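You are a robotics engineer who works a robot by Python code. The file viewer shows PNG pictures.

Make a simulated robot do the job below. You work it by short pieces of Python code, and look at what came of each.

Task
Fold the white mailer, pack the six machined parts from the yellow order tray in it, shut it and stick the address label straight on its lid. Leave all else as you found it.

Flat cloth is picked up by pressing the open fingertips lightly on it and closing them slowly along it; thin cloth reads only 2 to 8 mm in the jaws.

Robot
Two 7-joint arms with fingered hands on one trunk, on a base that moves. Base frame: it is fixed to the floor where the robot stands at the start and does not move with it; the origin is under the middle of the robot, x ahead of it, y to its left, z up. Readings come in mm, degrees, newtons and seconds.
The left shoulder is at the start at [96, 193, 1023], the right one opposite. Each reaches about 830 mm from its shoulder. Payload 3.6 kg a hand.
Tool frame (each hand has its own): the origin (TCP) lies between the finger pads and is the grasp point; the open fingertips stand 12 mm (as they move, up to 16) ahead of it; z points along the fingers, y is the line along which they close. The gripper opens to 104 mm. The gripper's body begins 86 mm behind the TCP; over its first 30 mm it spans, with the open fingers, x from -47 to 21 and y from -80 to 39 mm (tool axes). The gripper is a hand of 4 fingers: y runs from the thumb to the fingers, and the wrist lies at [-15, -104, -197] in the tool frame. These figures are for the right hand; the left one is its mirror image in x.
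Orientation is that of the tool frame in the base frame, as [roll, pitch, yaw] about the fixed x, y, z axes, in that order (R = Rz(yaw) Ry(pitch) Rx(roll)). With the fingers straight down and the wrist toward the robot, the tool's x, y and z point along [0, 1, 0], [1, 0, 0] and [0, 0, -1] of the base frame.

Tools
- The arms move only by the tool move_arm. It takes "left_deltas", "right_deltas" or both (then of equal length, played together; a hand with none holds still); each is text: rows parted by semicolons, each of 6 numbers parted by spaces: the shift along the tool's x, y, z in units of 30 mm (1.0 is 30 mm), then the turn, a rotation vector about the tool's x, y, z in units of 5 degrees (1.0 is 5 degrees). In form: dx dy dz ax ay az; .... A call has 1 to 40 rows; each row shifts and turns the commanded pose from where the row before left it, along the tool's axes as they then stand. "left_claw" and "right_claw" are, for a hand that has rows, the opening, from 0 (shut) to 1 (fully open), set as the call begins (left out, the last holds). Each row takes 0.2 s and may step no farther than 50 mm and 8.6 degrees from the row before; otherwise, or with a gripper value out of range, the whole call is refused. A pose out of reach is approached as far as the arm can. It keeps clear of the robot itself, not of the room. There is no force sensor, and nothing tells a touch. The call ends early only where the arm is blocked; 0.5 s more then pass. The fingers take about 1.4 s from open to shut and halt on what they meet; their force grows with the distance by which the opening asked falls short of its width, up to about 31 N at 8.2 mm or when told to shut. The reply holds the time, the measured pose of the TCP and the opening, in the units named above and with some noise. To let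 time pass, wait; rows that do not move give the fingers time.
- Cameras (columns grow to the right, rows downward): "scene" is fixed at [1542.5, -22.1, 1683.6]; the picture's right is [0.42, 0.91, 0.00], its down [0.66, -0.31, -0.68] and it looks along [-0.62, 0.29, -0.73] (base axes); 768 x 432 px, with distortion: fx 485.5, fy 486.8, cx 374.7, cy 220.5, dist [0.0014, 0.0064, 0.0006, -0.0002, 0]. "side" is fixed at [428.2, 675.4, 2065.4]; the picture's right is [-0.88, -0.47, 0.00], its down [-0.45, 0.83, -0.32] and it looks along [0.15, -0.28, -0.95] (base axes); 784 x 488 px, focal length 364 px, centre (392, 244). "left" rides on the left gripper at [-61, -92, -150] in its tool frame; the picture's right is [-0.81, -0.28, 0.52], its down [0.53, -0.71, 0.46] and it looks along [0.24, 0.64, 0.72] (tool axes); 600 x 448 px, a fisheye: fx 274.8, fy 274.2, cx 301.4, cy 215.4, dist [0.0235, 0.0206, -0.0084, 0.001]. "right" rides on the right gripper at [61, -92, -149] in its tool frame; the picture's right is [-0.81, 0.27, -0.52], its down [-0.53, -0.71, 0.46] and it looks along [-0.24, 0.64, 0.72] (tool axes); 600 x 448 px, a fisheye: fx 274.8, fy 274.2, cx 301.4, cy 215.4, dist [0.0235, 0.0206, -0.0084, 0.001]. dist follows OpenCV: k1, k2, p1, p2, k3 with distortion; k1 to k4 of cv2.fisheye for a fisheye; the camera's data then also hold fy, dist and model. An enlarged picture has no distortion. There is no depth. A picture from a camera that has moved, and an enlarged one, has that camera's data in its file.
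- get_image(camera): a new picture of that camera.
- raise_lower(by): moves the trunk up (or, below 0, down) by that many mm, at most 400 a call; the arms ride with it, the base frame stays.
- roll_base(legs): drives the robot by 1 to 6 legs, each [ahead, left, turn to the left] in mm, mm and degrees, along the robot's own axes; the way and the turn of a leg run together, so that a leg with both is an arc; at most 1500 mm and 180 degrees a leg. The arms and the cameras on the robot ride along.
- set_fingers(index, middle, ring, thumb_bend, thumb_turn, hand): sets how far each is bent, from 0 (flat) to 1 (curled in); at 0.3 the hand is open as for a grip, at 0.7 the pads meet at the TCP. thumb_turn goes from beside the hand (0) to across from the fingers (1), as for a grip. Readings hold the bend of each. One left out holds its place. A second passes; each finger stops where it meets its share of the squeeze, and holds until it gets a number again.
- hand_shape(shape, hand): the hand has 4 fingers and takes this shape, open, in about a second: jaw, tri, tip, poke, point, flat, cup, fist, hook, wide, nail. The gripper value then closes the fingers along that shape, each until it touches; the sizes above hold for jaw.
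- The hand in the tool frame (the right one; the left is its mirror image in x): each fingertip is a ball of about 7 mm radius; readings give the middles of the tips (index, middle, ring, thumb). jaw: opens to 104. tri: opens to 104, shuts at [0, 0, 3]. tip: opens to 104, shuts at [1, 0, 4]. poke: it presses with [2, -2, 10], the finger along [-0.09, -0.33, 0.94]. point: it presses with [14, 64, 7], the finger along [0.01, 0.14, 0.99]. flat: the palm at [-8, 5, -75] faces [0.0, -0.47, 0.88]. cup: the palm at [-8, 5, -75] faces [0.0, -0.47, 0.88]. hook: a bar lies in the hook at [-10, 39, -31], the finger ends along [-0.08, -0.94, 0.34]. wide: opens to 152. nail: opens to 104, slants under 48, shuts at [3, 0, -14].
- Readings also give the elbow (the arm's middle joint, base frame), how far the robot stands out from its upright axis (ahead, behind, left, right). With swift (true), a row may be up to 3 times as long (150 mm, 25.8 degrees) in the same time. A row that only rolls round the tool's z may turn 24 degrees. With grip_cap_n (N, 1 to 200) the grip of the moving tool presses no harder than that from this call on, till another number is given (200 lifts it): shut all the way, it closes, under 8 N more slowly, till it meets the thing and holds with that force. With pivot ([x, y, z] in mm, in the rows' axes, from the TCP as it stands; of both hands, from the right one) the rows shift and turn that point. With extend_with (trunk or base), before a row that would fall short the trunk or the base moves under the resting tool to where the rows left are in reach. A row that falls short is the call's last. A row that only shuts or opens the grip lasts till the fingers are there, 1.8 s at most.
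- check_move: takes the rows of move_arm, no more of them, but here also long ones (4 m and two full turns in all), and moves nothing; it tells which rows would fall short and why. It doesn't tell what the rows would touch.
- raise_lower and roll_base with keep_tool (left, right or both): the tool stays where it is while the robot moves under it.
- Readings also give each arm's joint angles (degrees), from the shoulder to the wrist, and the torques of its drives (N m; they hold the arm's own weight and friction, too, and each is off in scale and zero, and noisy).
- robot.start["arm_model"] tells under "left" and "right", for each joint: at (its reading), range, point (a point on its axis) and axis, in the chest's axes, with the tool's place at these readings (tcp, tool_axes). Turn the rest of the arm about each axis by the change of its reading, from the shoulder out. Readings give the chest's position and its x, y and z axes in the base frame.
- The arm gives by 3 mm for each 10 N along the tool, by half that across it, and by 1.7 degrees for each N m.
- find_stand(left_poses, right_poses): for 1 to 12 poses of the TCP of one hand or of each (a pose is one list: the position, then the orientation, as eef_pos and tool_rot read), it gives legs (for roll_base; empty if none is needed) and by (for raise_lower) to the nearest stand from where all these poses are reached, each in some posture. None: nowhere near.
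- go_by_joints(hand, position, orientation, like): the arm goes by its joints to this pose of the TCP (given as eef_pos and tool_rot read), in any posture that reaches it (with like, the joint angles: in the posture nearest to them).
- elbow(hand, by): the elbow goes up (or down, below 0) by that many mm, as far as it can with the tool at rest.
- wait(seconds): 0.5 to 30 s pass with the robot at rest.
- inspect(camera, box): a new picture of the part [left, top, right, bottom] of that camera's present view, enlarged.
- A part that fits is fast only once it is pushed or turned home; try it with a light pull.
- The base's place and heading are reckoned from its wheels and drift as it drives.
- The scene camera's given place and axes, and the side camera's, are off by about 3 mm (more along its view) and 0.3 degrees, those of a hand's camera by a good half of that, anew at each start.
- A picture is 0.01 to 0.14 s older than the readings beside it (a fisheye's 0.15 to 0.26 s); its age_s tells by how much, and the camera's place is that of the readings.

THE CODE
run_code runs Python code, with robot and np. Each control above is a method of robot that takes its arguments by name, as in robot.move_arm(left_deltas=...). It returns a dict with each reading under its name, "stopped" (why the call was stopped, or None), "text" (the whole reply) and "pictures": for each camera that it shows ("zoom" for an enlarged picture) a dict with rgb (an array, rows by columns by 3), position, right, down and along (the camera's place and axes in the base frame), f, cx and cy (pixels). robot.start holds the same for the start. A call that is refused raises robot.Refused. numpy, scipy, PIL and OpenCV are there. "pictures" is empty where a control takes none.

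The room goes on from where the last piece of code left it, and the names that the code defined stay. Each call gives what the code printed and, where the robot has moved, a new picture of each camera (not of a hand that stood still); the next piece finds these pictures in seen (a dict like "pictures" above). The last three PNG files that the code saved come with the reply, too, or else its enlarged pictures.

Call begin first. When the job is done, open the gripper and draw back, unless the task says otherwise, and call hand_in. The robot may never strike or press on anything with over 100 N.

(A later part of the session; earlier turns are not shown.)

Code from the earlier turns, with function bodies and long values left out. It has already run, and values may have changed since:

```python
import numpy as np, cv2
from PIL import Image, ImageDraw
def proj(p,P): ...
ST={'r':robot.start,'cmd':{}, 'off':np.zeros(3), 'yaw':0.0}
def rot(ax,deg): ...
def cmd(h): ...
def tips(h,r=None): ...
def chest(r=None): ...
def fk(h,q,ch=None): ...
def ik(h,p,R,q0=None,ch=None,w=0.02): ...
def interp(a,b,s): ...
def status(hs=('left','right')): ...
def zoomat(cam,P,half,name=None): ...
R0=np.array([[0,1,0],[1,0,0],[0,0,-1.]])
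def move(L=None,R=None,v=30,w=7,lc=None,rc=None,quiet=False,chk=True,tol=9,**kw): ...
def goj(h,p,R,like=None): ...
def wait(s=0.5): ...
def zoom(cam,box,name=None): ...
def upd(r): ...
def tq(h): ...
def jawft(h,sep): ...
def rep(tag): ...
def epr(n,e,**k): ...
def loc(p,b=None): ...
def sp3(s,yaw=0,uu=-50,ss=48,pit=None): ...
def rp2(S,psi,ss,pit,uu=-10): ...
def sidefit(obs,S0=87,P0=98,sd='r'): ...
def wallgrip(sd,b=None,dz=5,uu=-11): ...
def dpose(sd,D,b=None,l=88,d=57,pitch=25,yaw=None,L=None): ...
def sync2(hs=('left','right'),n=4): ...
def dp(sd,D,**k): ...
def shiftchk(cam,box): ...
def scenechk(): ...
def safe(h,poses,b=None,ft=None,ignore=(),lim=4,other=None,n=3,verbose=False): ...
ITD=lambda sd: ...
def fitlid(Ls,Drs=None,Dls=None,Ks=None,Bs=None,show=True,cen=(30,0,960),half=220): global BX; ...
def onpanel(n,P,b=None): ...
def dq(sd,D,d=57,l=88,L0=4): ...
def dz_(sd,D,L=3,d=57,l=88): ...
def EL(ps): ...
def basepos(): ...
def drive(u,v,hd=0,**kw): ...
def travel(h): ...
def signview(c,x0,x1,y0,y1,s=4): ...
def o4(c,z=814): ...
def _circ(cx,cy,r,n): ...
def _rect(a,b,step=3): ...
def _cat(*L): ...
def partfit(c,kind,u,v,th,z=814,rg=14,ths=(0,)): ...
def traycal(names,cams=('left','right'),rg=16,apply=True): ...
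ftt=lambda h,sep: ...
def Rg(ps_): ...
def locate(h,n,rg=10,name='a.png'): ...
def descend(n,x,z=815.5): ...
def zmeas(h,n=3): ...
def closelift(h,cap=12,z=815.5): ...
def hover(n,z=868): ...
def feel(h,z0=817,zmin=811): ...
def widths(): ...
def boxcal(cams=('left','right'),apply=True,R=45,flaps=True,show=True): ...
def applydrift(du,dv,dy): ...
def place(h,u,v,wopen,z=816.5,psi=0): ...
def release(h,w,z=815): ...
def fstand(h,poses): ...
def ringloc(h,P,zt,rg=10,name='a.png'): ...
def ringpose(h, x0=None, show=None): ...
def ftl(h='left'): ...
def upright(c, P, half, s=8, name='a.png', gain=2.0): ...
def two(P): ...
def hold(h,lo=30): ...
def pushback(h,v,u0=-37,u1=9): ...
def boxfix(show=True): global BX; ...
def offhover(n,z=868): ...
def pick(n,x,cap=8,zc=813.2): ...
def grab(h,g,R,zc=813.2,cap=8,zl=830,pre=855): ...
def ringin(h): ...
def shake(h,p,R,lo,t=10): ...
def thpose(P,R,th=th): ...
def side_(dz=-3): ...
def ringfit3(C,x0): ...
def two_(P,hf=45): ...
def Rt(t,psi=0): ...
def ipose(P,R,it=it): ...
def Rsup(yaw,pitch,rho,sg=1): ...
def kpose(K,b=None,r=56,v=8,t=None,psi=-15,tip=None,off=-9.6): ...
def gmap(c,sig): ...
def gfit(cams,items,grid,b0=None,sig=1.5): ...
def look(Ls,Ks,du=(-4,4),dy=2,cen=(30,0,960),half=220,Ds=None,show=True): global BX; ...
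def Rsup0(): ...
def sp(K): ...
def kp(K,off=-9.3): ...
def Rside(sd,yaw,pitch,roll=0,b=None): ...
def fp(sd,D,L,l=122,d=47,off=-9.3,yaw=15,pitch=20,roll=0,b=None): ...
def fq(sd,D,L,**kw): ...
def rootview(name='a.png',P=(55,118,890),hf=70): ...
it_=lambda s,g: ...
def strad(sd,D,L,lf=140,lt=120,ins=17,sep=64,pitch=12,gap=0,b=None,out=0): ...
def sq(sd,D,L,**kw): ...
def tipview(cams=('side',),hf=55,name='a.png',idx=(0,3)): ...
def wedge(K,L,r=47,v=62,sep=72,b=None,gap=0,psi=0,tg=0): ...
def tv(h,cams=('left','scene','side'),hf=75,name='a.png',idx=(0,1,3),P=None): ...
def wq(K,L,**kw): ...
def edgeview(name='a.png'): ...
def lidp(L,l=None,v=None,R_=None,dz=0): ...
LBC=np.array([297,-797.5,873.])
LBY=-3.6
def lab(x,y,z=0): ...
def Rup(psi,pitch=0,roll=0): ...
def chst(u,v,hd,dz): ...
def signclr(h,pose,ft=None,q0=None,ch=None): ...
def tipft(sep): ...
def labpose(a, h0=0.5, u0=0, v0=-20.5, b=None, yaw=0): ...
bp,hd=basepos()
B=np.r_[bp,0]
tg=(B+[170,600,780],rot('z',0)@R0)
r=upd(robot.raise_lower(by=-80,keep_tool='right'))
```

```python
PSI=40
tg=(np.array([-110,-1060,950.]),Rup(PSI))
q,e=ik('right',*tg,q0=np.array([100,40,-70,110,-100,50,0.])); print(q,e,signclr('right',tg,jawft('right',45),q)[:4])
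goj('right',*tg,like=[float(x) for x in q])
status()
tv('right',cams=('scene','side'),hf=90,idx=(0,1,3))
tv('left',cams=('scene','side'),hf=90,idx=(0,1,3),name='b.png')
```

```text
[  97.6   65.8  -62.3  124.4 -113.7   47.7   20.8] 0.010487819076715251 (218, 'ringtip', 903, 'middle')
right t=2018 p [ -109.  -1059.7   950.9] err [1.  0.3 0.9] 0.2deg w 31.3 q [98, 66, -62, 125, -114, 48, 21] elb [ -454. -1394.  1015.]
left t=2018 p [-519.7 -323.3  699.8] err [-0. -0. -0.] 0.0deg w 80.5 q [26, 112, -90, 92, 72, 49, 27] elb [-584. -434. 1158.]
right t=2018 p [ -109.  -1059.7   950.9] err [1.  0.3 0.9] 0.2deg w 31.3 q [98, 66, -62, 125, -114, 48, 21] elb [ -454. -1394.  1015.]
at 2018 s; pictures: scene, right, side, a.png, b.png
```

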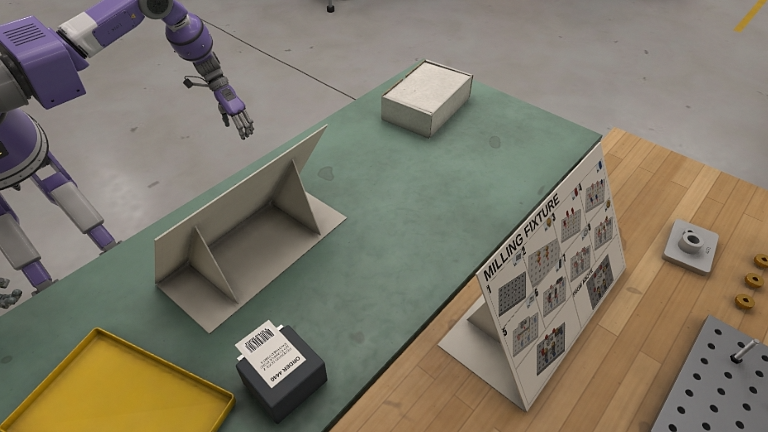

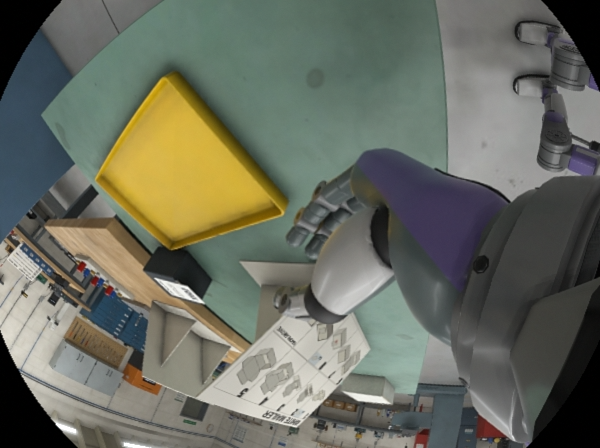

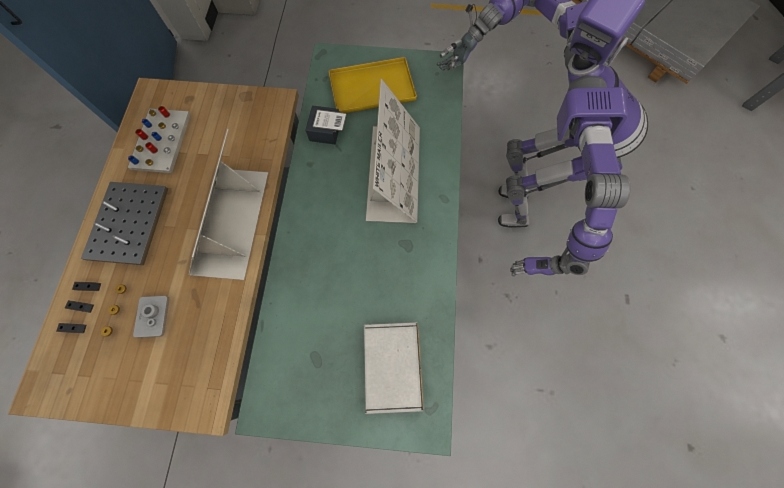

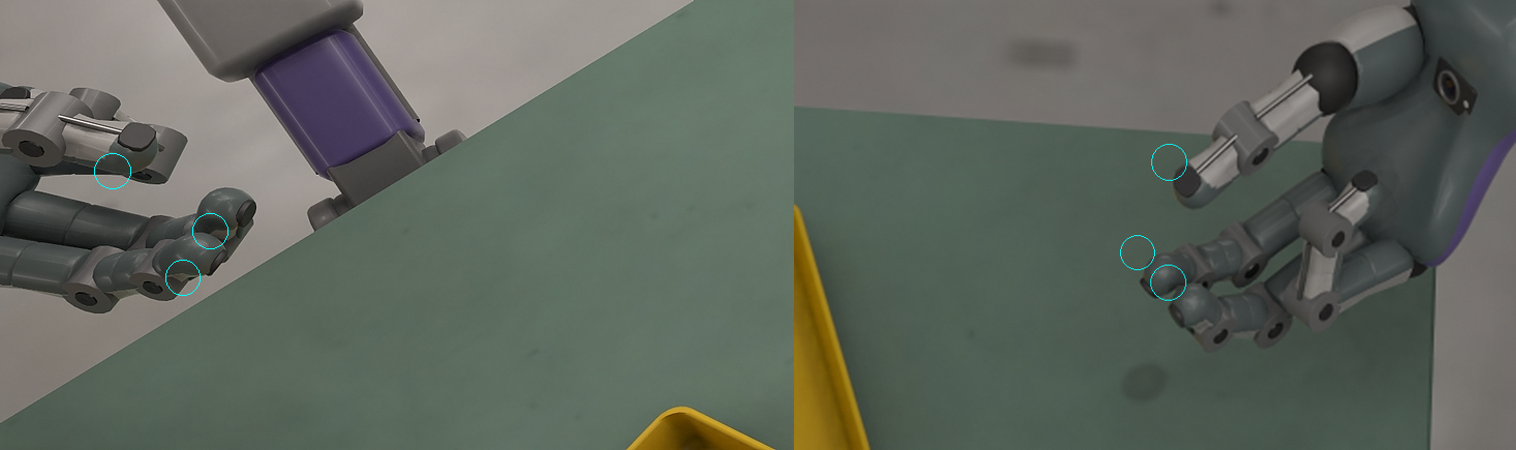

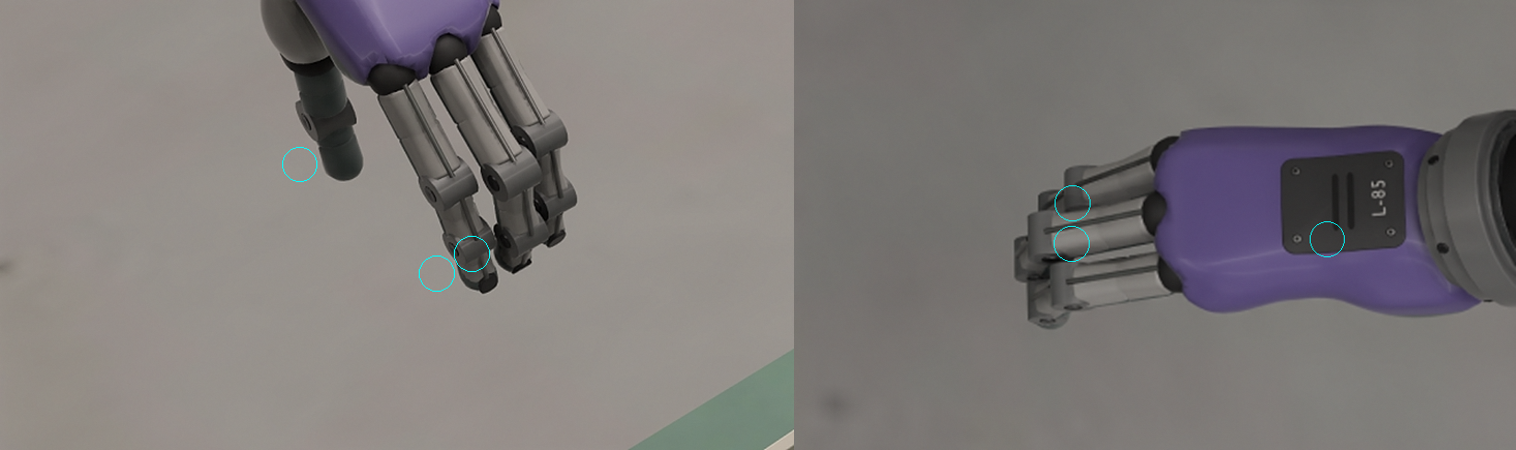

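```python
drive(-510,-935,0)
tg=(np.array([165,-905,905.]),Rup(PSI))
for s in np.linspace(0,1,5):
    ps=interp(cmd('right'),tg,s); print(signclr('right',ps,jawft('right',45))[:5])
move(R=[tg],v=15)
status()
tv('right',cams=('scene','side'),hf=90,idx=(0,1,3))
```

```text
base (array([-501.6, -936.8]), 0.19582915377319576)
(202, 'ringtip', 903, 'middle', array([  98.4,   66. ,  -62.3,  124.8, -113.7,   48. ,   21.4]))
(171, 'ringtip', 892, 'middle', array([  99. ,   56.3,  -64.1,  120.1, -120.4,   50.9,   25.4]))
(149, 'ringtip', 880, 'middle', array([  99.8,   47.2,  -66. ,  113.9, -125.4,   52.6,   27.7]))
(115, 'ring', 869, 'middle', array([ 100.7,   38.4,  -67.9,  106.4, -129.1,   52.9,   28.7]))
(82, 'ring', 858, 'middle', array([ 101.6,   29.9,  -69.7,   97.4, -131.5,   51.9,   28.6]))
right t=2025 p [ 164.9 -904.6  903.7] err [-0.1  0.4 -1.3] 0.2deg w 31.3 q [100, 30, -68, 97, -132, 52, 28] elb [ -152. -1258.   960.]
left t=2025 p [-343.2 -332.9  700.3] err [-0.1  0.   0.1] 0.0deg w 80.5 q [26, 112, -90, 92, 72, 49, 27] elb [-406. -444. 1158.]
right t=2025 p [ 164.9 -904.6  903.7] err [-0.1  0.4 -1.3] 0.2deg w 31.3 q [100, 30, -68, 97, -132, 52, 28] elb [ -152. -1258.   960.]
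at 2025 s; pictures: scene, right, left, side, a.png
```

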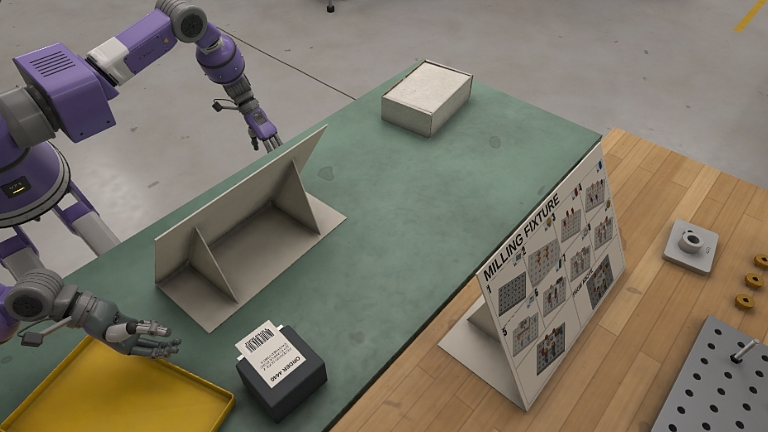

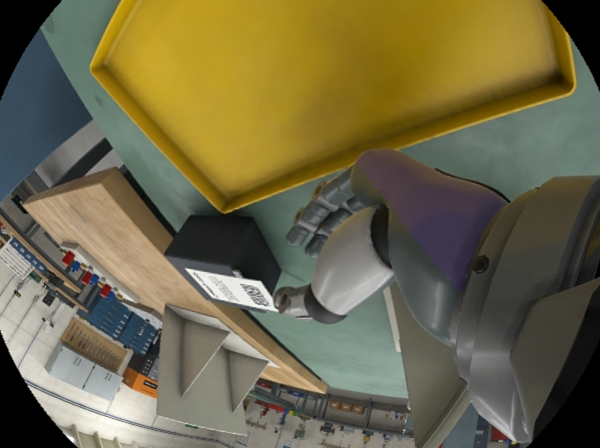

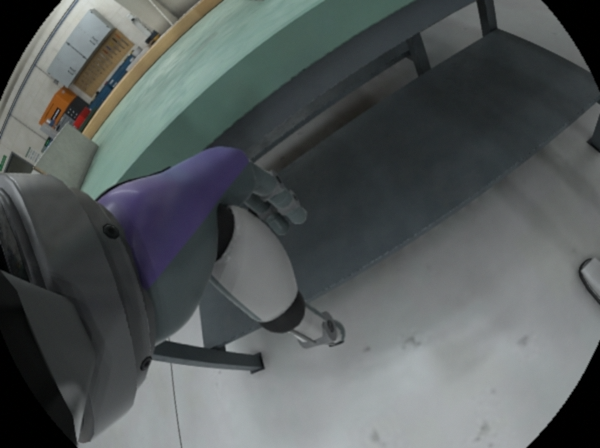

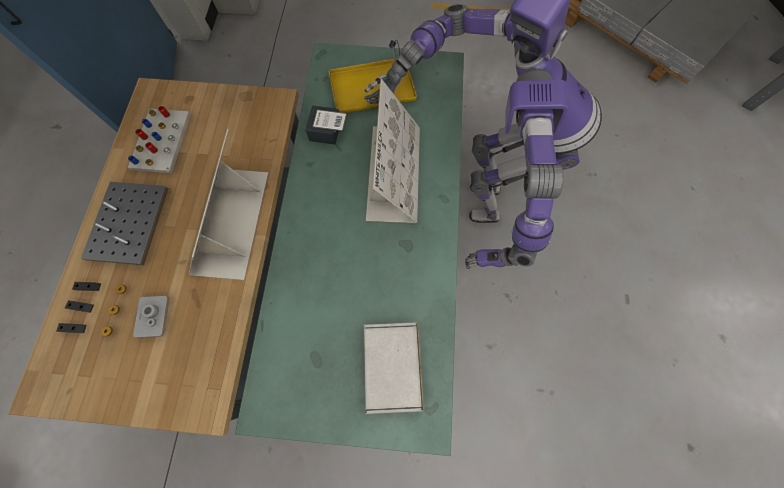

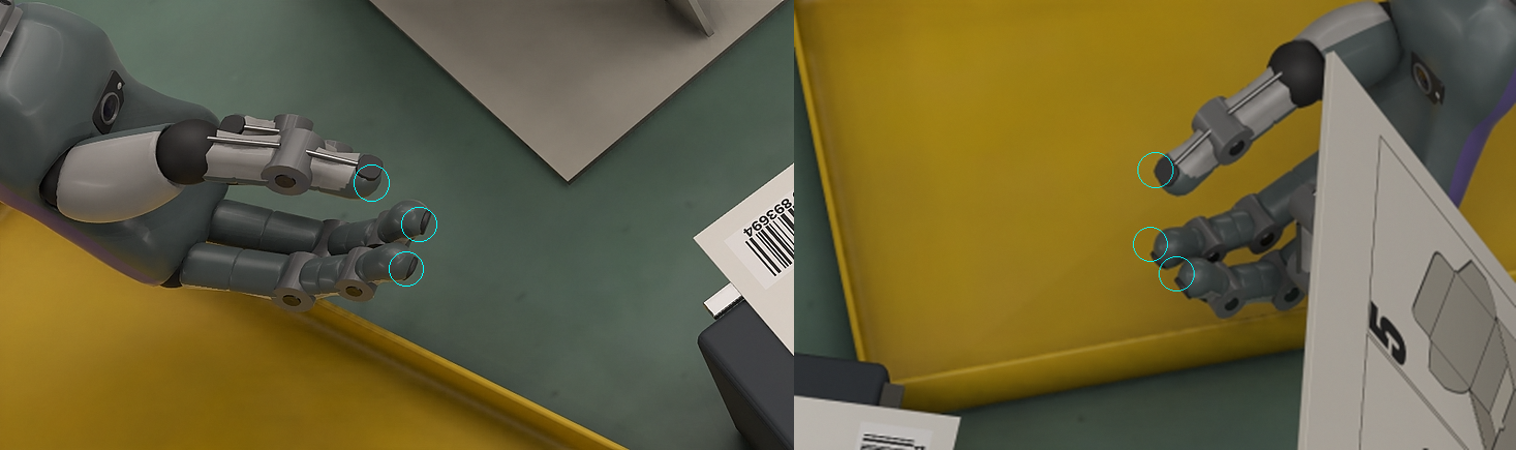

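```python
from scipy.optimize import least_squares
from scipy.spatial.transform import Rotation as Rot
from scipy.ndimage import map_coordinates, gaussian_filter
LCN=np.array([[56.5,37.5,0],[56.5,-37.5,0],[-56.5,-37.5,0],[-56.5,37.5,0]])
def edgepts(c,Q,rg=25,n=25,sg=1.5,skip=(),chan=None):
    g=gaussian_filter(c['rgb'].astype(float).min(2) if chan is None else chan,sg); uv=proj(c,Q); cen=uv.mean(0); out=[]
    for i in range(4):
        if i in skip: continue
        a,b=uv[i],uv[(i+1)%4]; d=(b-a)/np.linalg.norm(b-a); nn=np.array([-d[1],d[0]]); nn*=np.sign(nn@((a+b)/2-cen)); P=[]
        for s in np.linspace(.08,.92,n):
            t=np.arange(-rg,rg+.01,.25); X=a+(b-a)*s+np.outer(t,nn)
            if X.min()<1 or X[:,0].max()>g.shape[1]-2 or X[:,1].max()>g.shape[0]-2: continue
            pr=map_coordinates(g,[X[:,1],X[:,0]],order=1); gr=-np.gradient(pr); 
            pk=[j for j in range(1,len(gr)-1) if gr[j]>=gr[j-1] and gr[j]>=gr[j+1] and gr[j]>.5*gr.max()]
            if pk: P.append(X[pk[-1]])
        P=np.array(P)
        if len(P)<5: continue
        best=None
        for j in range(len(P)):
            for k in range(j+3,len(P)):
                d=P[k]-P[j]; d/=np.linalg.norm(d); m=np.abs((P-P[j])@[-d[1],d[0]])<1.2
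                if best is None or m.sum()>best.sum(): best=m
        out.append((i,P[best]))
    return out
def labfit(cams,C,R,rg=25,free='xyzr',show=True,skip=(),size=None):
    for it,r_ in enumerate((rg,6)):
        Q=C+LCN@R.T; E=[edgepts(c,Q,r_,skip=skip) for c in cams]
        def pose(x): return C+x[:3],Rot.from_rotvec(np.radians(x[3:])).as_matrix()@R
        mask=np.array([1,1,'z' in free,'t' in free,'t' in free,'r' in free],float)
        def res(x):
            C2,R2=pose(x*mask); o=[x*(1-mask)]
            for c,e in zip(cams,E):
                uv=proj(c,C2+LCN@R2.T)
                for i,P in e:
                    a,b=uv[i],uv[(i+1)%4]; d=(b-a)/np.linalg.norm(b-a); o.append((P-a)@[-d[1],d[0]])
            return np.concatenate(o)
        s=least_squares(res,np.zeros(6),loss='soft_l1'); C,R=pose(s.x*mask)
    print('label',C.round(1),'yaw %.2f'%np.degrees(np.arctan2(R[1,0],R[0,0])),'slope x %.1f y %.1f'%(np.degrees(np.arcsin(R[2,0])),np.degrees(np.arcsin(R[2,1]))),'rms %.2f'%np.sqrt(np.mean(s.fun**2)),[[len(P) for i,P in e] for e in E])
    ims=[]
    for c,e in zip(cams,E):
        I=Image.fromarray(c['rgb']); D=ImageDraw.Draw(I); uv=proj(c,C+LCN@R.T); D.line([tuple(x) for x in np.vstack([uv,uv[:1]])],fill=(255,0,0))
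        for i,P in e:
            for x,y in P: D.ellipse([x-1.5,y-1.5,x+1.5,y+1.5],fill=(0,255,255))
        ims.append(np.array(I.resize((int(I.width*480/I.height),480))))
    return C,R,np.hstack(ims)
c1=zoomat('scene',LBC,85); c2=zoomat('side',LBC,85); c3=zoomat('right',LBC,80)
Cw,Rw,im1=labfit([c1,c2],LBC,rot('z',LBY),rg=15,free='xyzrt')
Ch,Rh,im2=labfit([c3],LBC+[5,0,0],rot('z',LBY),rg=28,free='xyzr')
Image.fromarray(im1).save('a.png'); Image.fromarray(im2).save('b.png')
```

```text
label [ 295.4 -795.9  873.2] yaw -3.79 slope x -0.0 y -0.8 rms 1.13 [[25, 25, 25, 23], [25, 25, 25, 25]]
label [ 300.2 -792.8  874.3] yaw -2.61 slope x 0.0 y 0.0 rms 0.56 [[25, 25, 16, 25]]
at 2025 s; pictures: a.png, b.png
```

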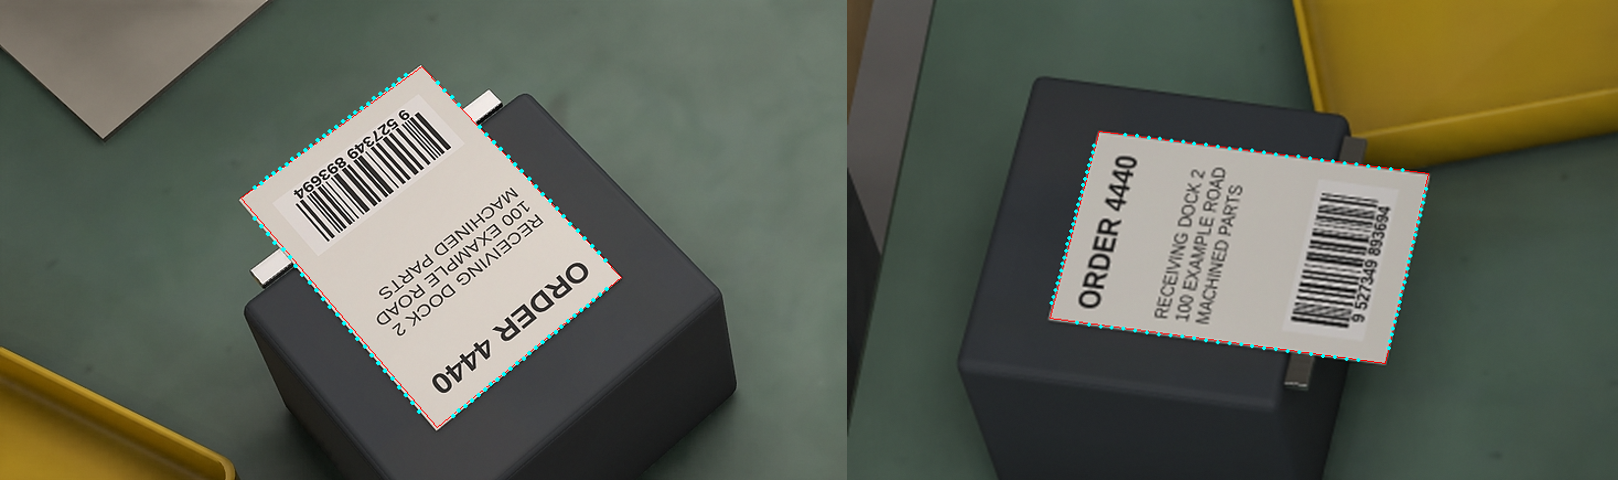

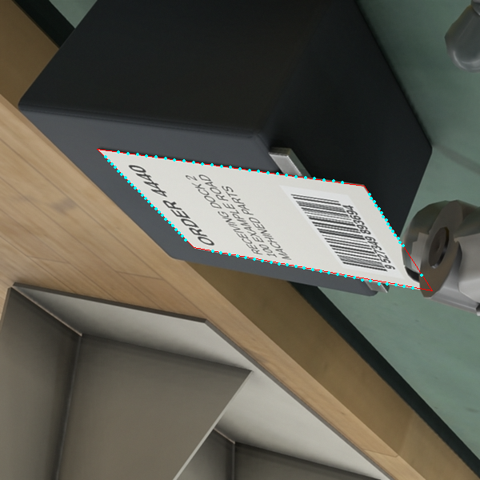

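```python
LBC2=np.array([300.7,-793.5,874.]); LBY2=-2.7
def lab2(x,y,z=0): return LBC2+rot('z',LBY2)@[x,y,z]
RG=Rup(PSI)
def gp(d,gy=-6,dz=0): return lab2(-56.5+d,gy,dz)-RG[:,2]*3.5,RG
for ps in (gp(-45,-40,8),gp(-22),gp(11.5)): print(ps[0].round(1),signclr('right',ps,jawft('right',45))[:5])
move(R=[gp(-45,-40,8),gp(-22)],v=10)
c3=zoomat('right',LBC2,80)
Ch,Rh,im2=labfit([c3],LBC2,rot('z',LBY2),rg=15,free='xyzr')
Image.fromarray(im2).save('b.png')
tv('right',cams=('scene','side'),hf=50,idx=(0,1,3))
print([(rot('z',-LBY2)@(t-lab2(-56.5,0))).round(1) for t in tips('right')])
```

```text
[ 194.7 -830.9  882. ] (37, 'ring', 835, 'middle', array([ 101.6,   15.1,  -70.9,   81.2, -136. ,   49.4,   27.7]))
[ 219.3 -798.   874. ] (30, 'wrist', 827, 'middle', array([ 103.2,    6.9,  -71.7,   68. , -134.2,   45.4,   23.6]))
[ 252.8 -799.6  874. ] (44, 'wrist', 827, 'middle', array([ 105.2,    2.2,  -70.2,   54.8, -126.9,   41.3,   13. ]))
right t=2028 p [ 218.1 -799.4  872.2] err [-1.2 -1.3 -1.8] 0.2deg w 31.3 q [103, 7, -72, 68, -134, 45, 23] elb [ -123. -1138.   961.]
label [ 301.7 -791.   876.1] yaw -2.50 slope x 0.0 y 0.0 rms 0.40 [[25, 25, 23, 22]]
[array([-17.2, -13.6, -25.2]), array([-29.4,  -1. , -24.7]), array([-82.7, -29.1,   5.4]), array([-23.6,  -8. ,  21. ])]
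at 2029 s; pictures: scene, right, side, b.png, a.png
```

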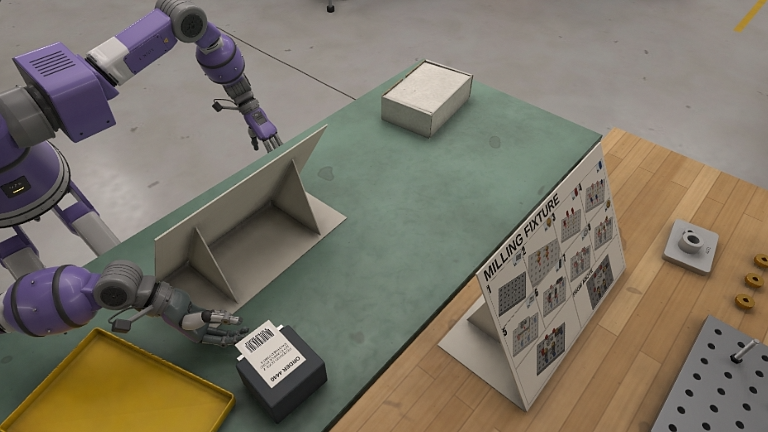

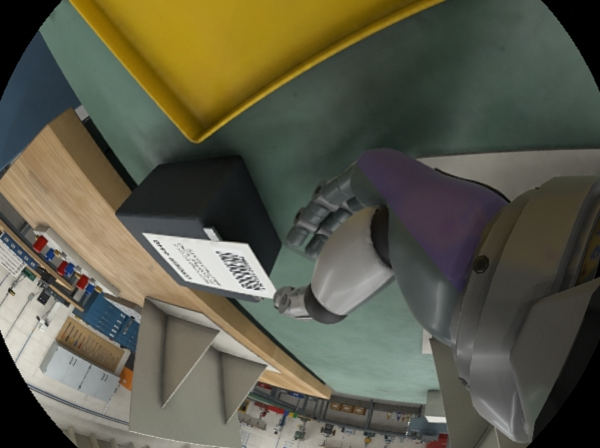

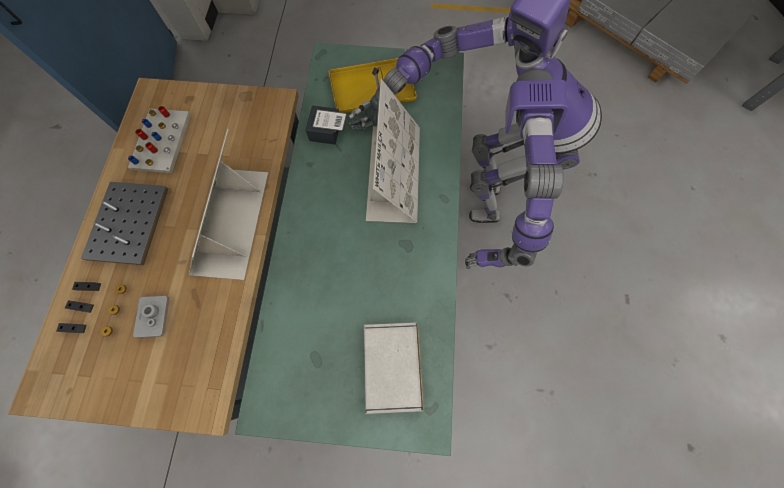

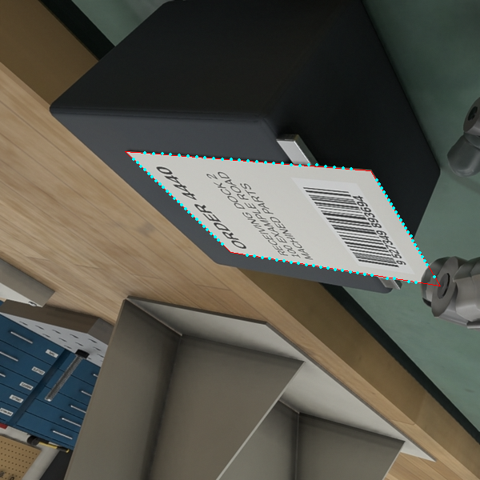

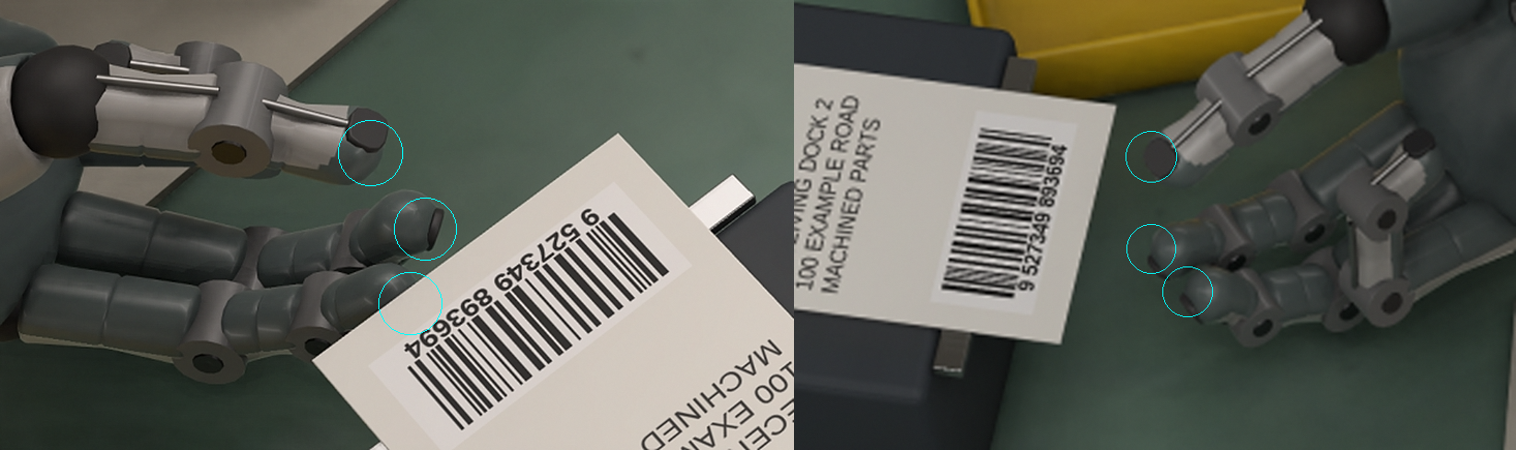

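```python
LBC2=np.array([301.3,-792.5,875.5]); LBY2=-2.6
t0=tq('right')
move(R=[gp(-8),gp(5)],v=6); move(R=[gp(12)],v=3); print(tq('right')-t0)
c3=zoomat('right',LBC2,80)
Ch,Rh,im2=labfit([c3],LBC2,rot('z',LBY2),rg=10,free='xyzr')
Image.fromarray(np.hstack([im2,np.array(Image.fromarray(zoomat('right',lab2(-45,-8),40)['rgb']).resize((480,480)))])).save('b.png')
tv('right',cams=('scene','side'),hf=50,idx=(0,1,3))
print([(rot('z',-LBY2)@(t-lab2(-56.5,0))).round(1) for t in tips('right')])
```

```text
right t=2030 p [ 245.3 -798.8  874.7] err [-1.6 -0.4 -0.8] 0.2deg w 31.3 q [105, 3, -71, 57, -128, 42, 15] elb [ -121. -1119.   973.]
right t=2031 p [ 253.2 -797.1  874.6] err [-0.7  1.6 -0.9] 0.2deg w 31.3 q [106, 2, -71, 54, -126, 41, 12] elb [ -119. -1111.   979.]
[ 0.   0.4 -1.5  0.1 -0.1 -0.1  0.1]
label [ 300.6 -791.9  875.2] yaw -2.36 slope x 0.0 y 0.0 rms 0.59 [[25, 25, 18, 16]]
[array([ 17.2, -10.7, -24.3]), array([  5. ,   1.9, -23.8]), array([-48.4, -26. ,   6.2]), array([10.7, -5.1, 21.9])]
at 2031 s; pictures: scene, right, side, b.png, a.png
```

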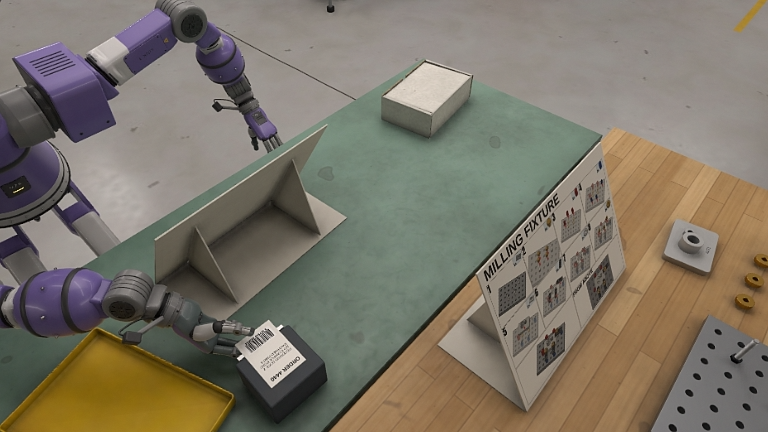

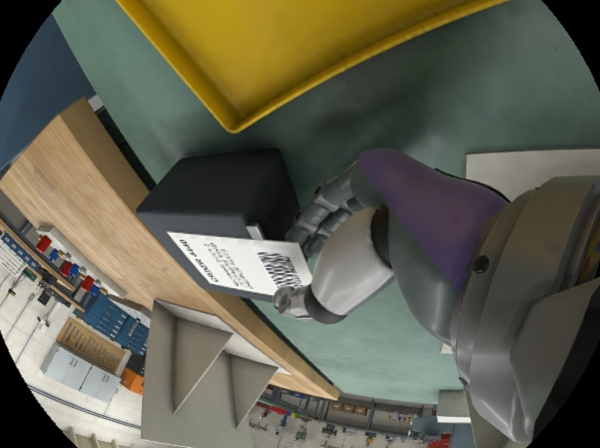

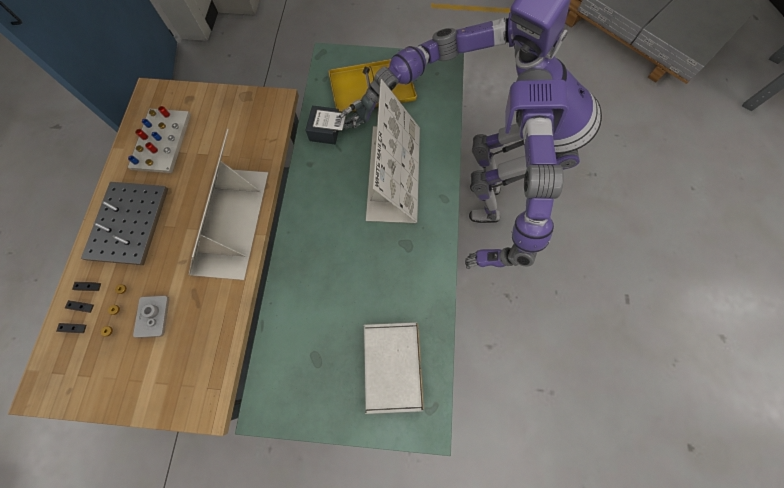

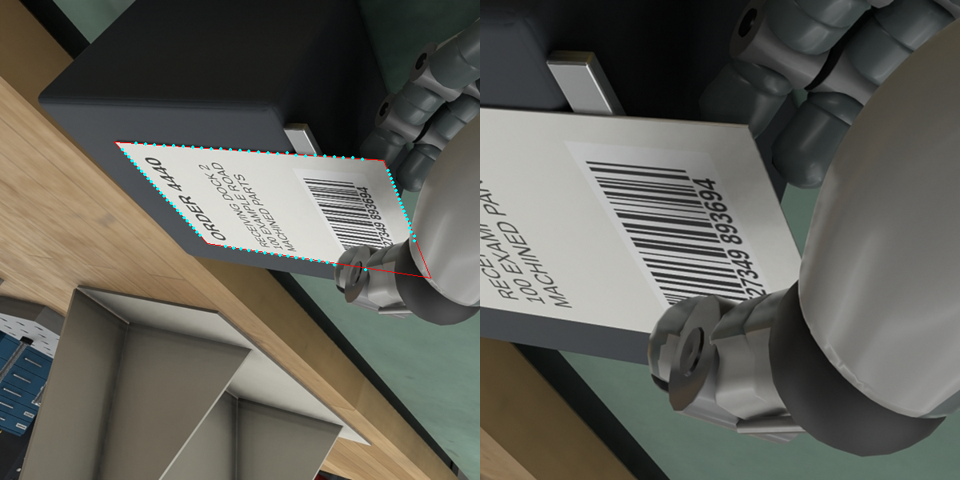

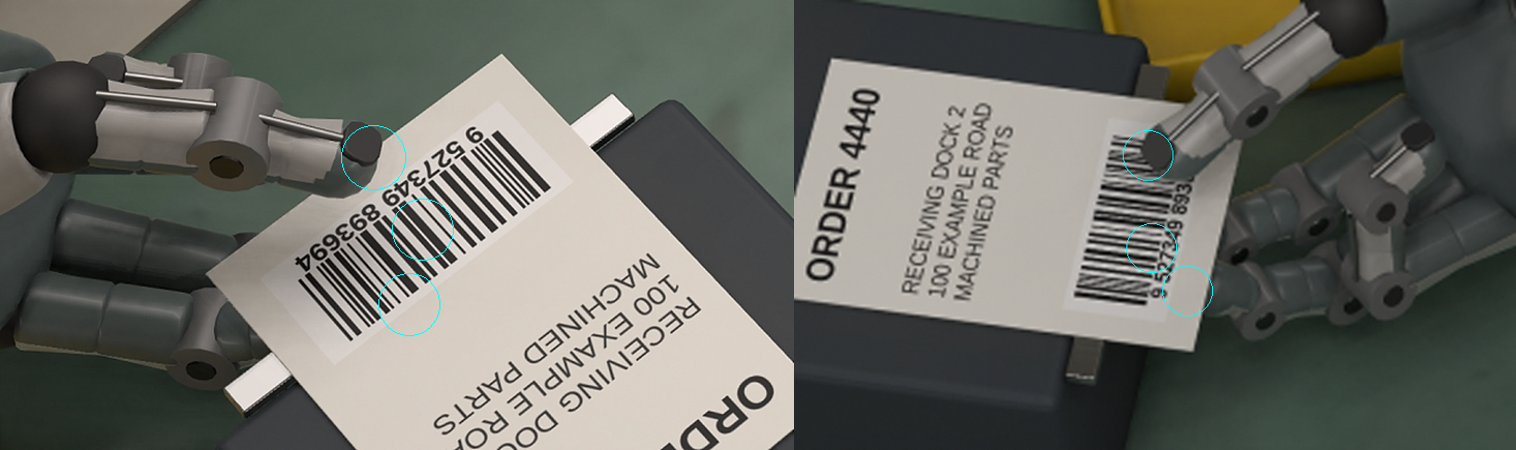

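```python
g=gp(12)
move(R=[g]*4,rc=0.1,grip_cap_n=10,quiet=True); wait(0.5); print(ST['r']['right_grip_width'],ST['r']['right_fingertips'])
move(R=[g]*4,rc=0.0,grip_cap_n=10,quiet=True); wait(1.2); print(ST['r']['right_grip_width'],ST['r']['right_fingertips'],ST['r']['right_bend'])
print(tq('right')-t0); status()
c3=zoomat('right',LBC2,80)
Ch,Rh,im2=labfit([c3],LBC2,rot('z',LBY2),rg=10,free='xyzr')
Image.fromarray(np.hstack([im2,np.array(Image.fromarray(zoomat('right',lab2(-45,-8),40)['rgb']).resize((480,480)))])).save('b.png')
c1=zoomat('scene',LBC,85); c2=zoomat('side',LBC,85)
_,_,im1=labfit([c1,c2],Cw,Rw,rg=15,free='xyzrt'); Image.fromarray(im1).save('a.png')
```

```text
9.3 [[9.2, 11.6, 4.1], [-9.1, 12.1, 4.5], [-24.6, -7.3, -54.9], [0.4, -13.9, 3.3]]
0.2 [[8.1, 5.0, 3.0], [-8.7, 5.6, 3.3], [-25.6, -4.5, -66.2], [-0.2, -6.7, 3.3]] [0.71, 0.71, 1.0, 0.71, 1.0]
[-1.2 -0.2 -2.6 -0.2  0.2  0.5  0. ]
left t=2036 p [-343.2 -332.9  700.2] err [-0.1  0.   0. ] 0.0deg w 80.5 q [26, 112, -90, 92, 72, 49, 27] elb [-406. -444. 1158.]
right t=2036 p [ 253.3 -797.1  874.6] err [-0.6  1.6 -0.9] 0.3deg w 0.2 q [106, 2, -71, 54, -126, 41, 12] elb [ -119. -1111.   977.]
label [ 300.3 -792.3  875.1] yaw -2.35 slope x 0.0 y 0.0 rms 0.40 [[25, 24, 15, 25]]
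label [ 295.5 -795.9  873.1] yaw -3.69 slope x 0.3 y -0.8 rms 1.18 [[25, 24, 16, 23], [25, 24, 20, 25]]
at 2036 s; pictures: scene, right, side, b.png, a.png
```

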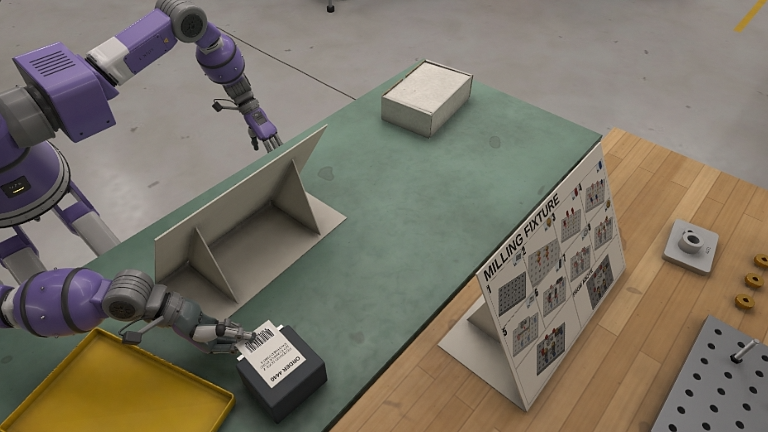

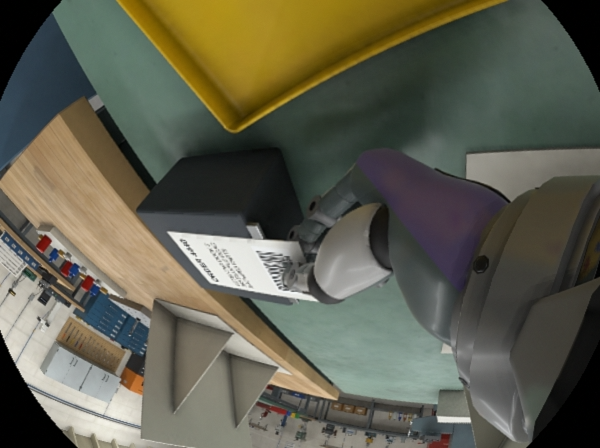

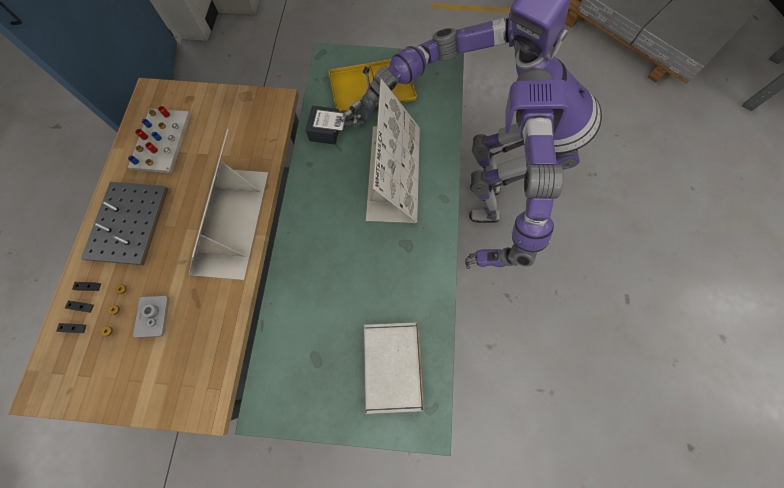

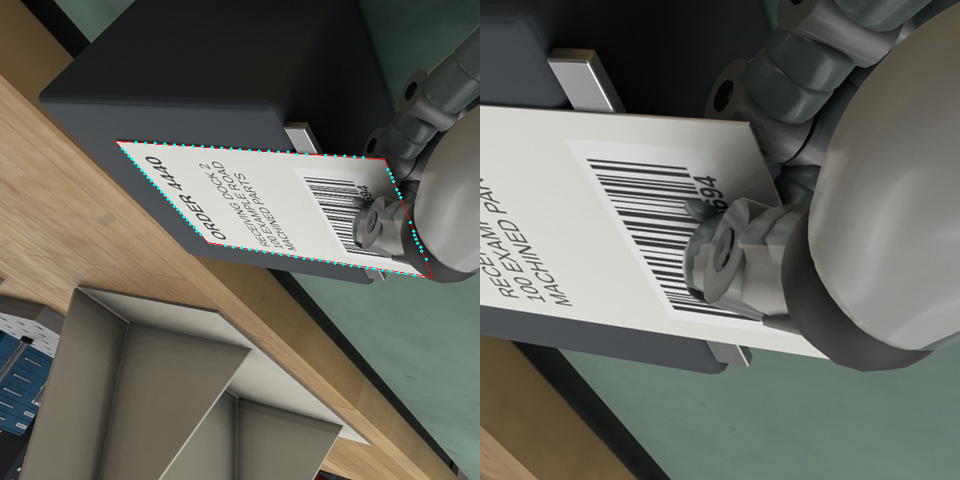

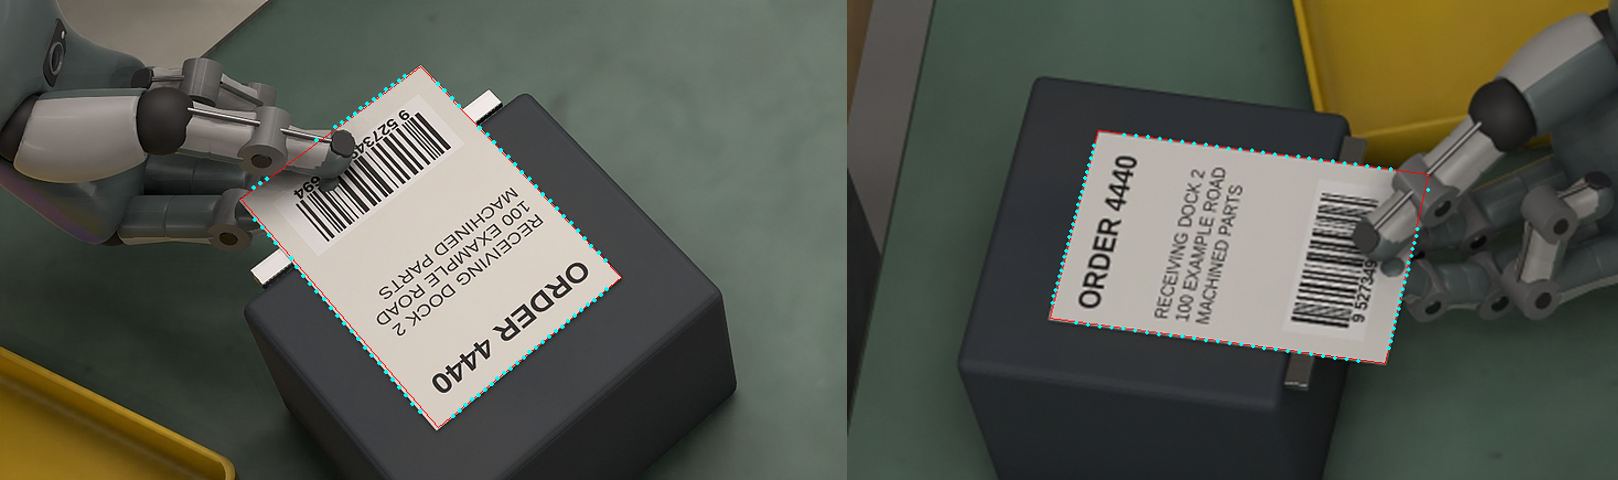

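```python
t1=tq('right')
move(R=[gp(8,dz=.5),gp(4,dz=1),gp(0,dz=1.5)],v=2); wait(0.5)
print(tq('right')-t1,ST['r']['right_grip_width'],ST['r']['right_fingertips'])
c1=zoomat('scene',LBC,95); c2=zoomat('side',LBC,95)
C1,R1,im1=labfit([c1,c2],Cw+[-8,0,0],Rw,rg=30,free='xyzrt'); Image.fromarray(im1).save('a.png')
Image.fromarray(zoomat('right',LBC2,80)['rgb']).save('b.png')
```

```text
right t=2039 p [ 242.8 -796.6  876.2] err [ 0.9  1.6 -0.8] 0.2deg w 0.2 q [105, 4, -71, 59, -129, 42, 17] elb [ -120. -1123.   972.]
[ 1.7 -0.1  1.7  0.3 -0.2 -0.6 -0. ] 0.2 [[7.7, 5.4, 3.4], [-9.9, 2.1, 3.1], [-25.6, -4.5, -66.2], [-1.1, -2.7, 0.9]]
label [ 286.5 -790.7  880. ] yaw 0.69 slope x -2.5 y -4.7 rms 3.67 [[7, 11, 9, 11], [11, 10, 8, 9]]
at 2039 s; pictures: scene, right, side, a.png, b.png
```

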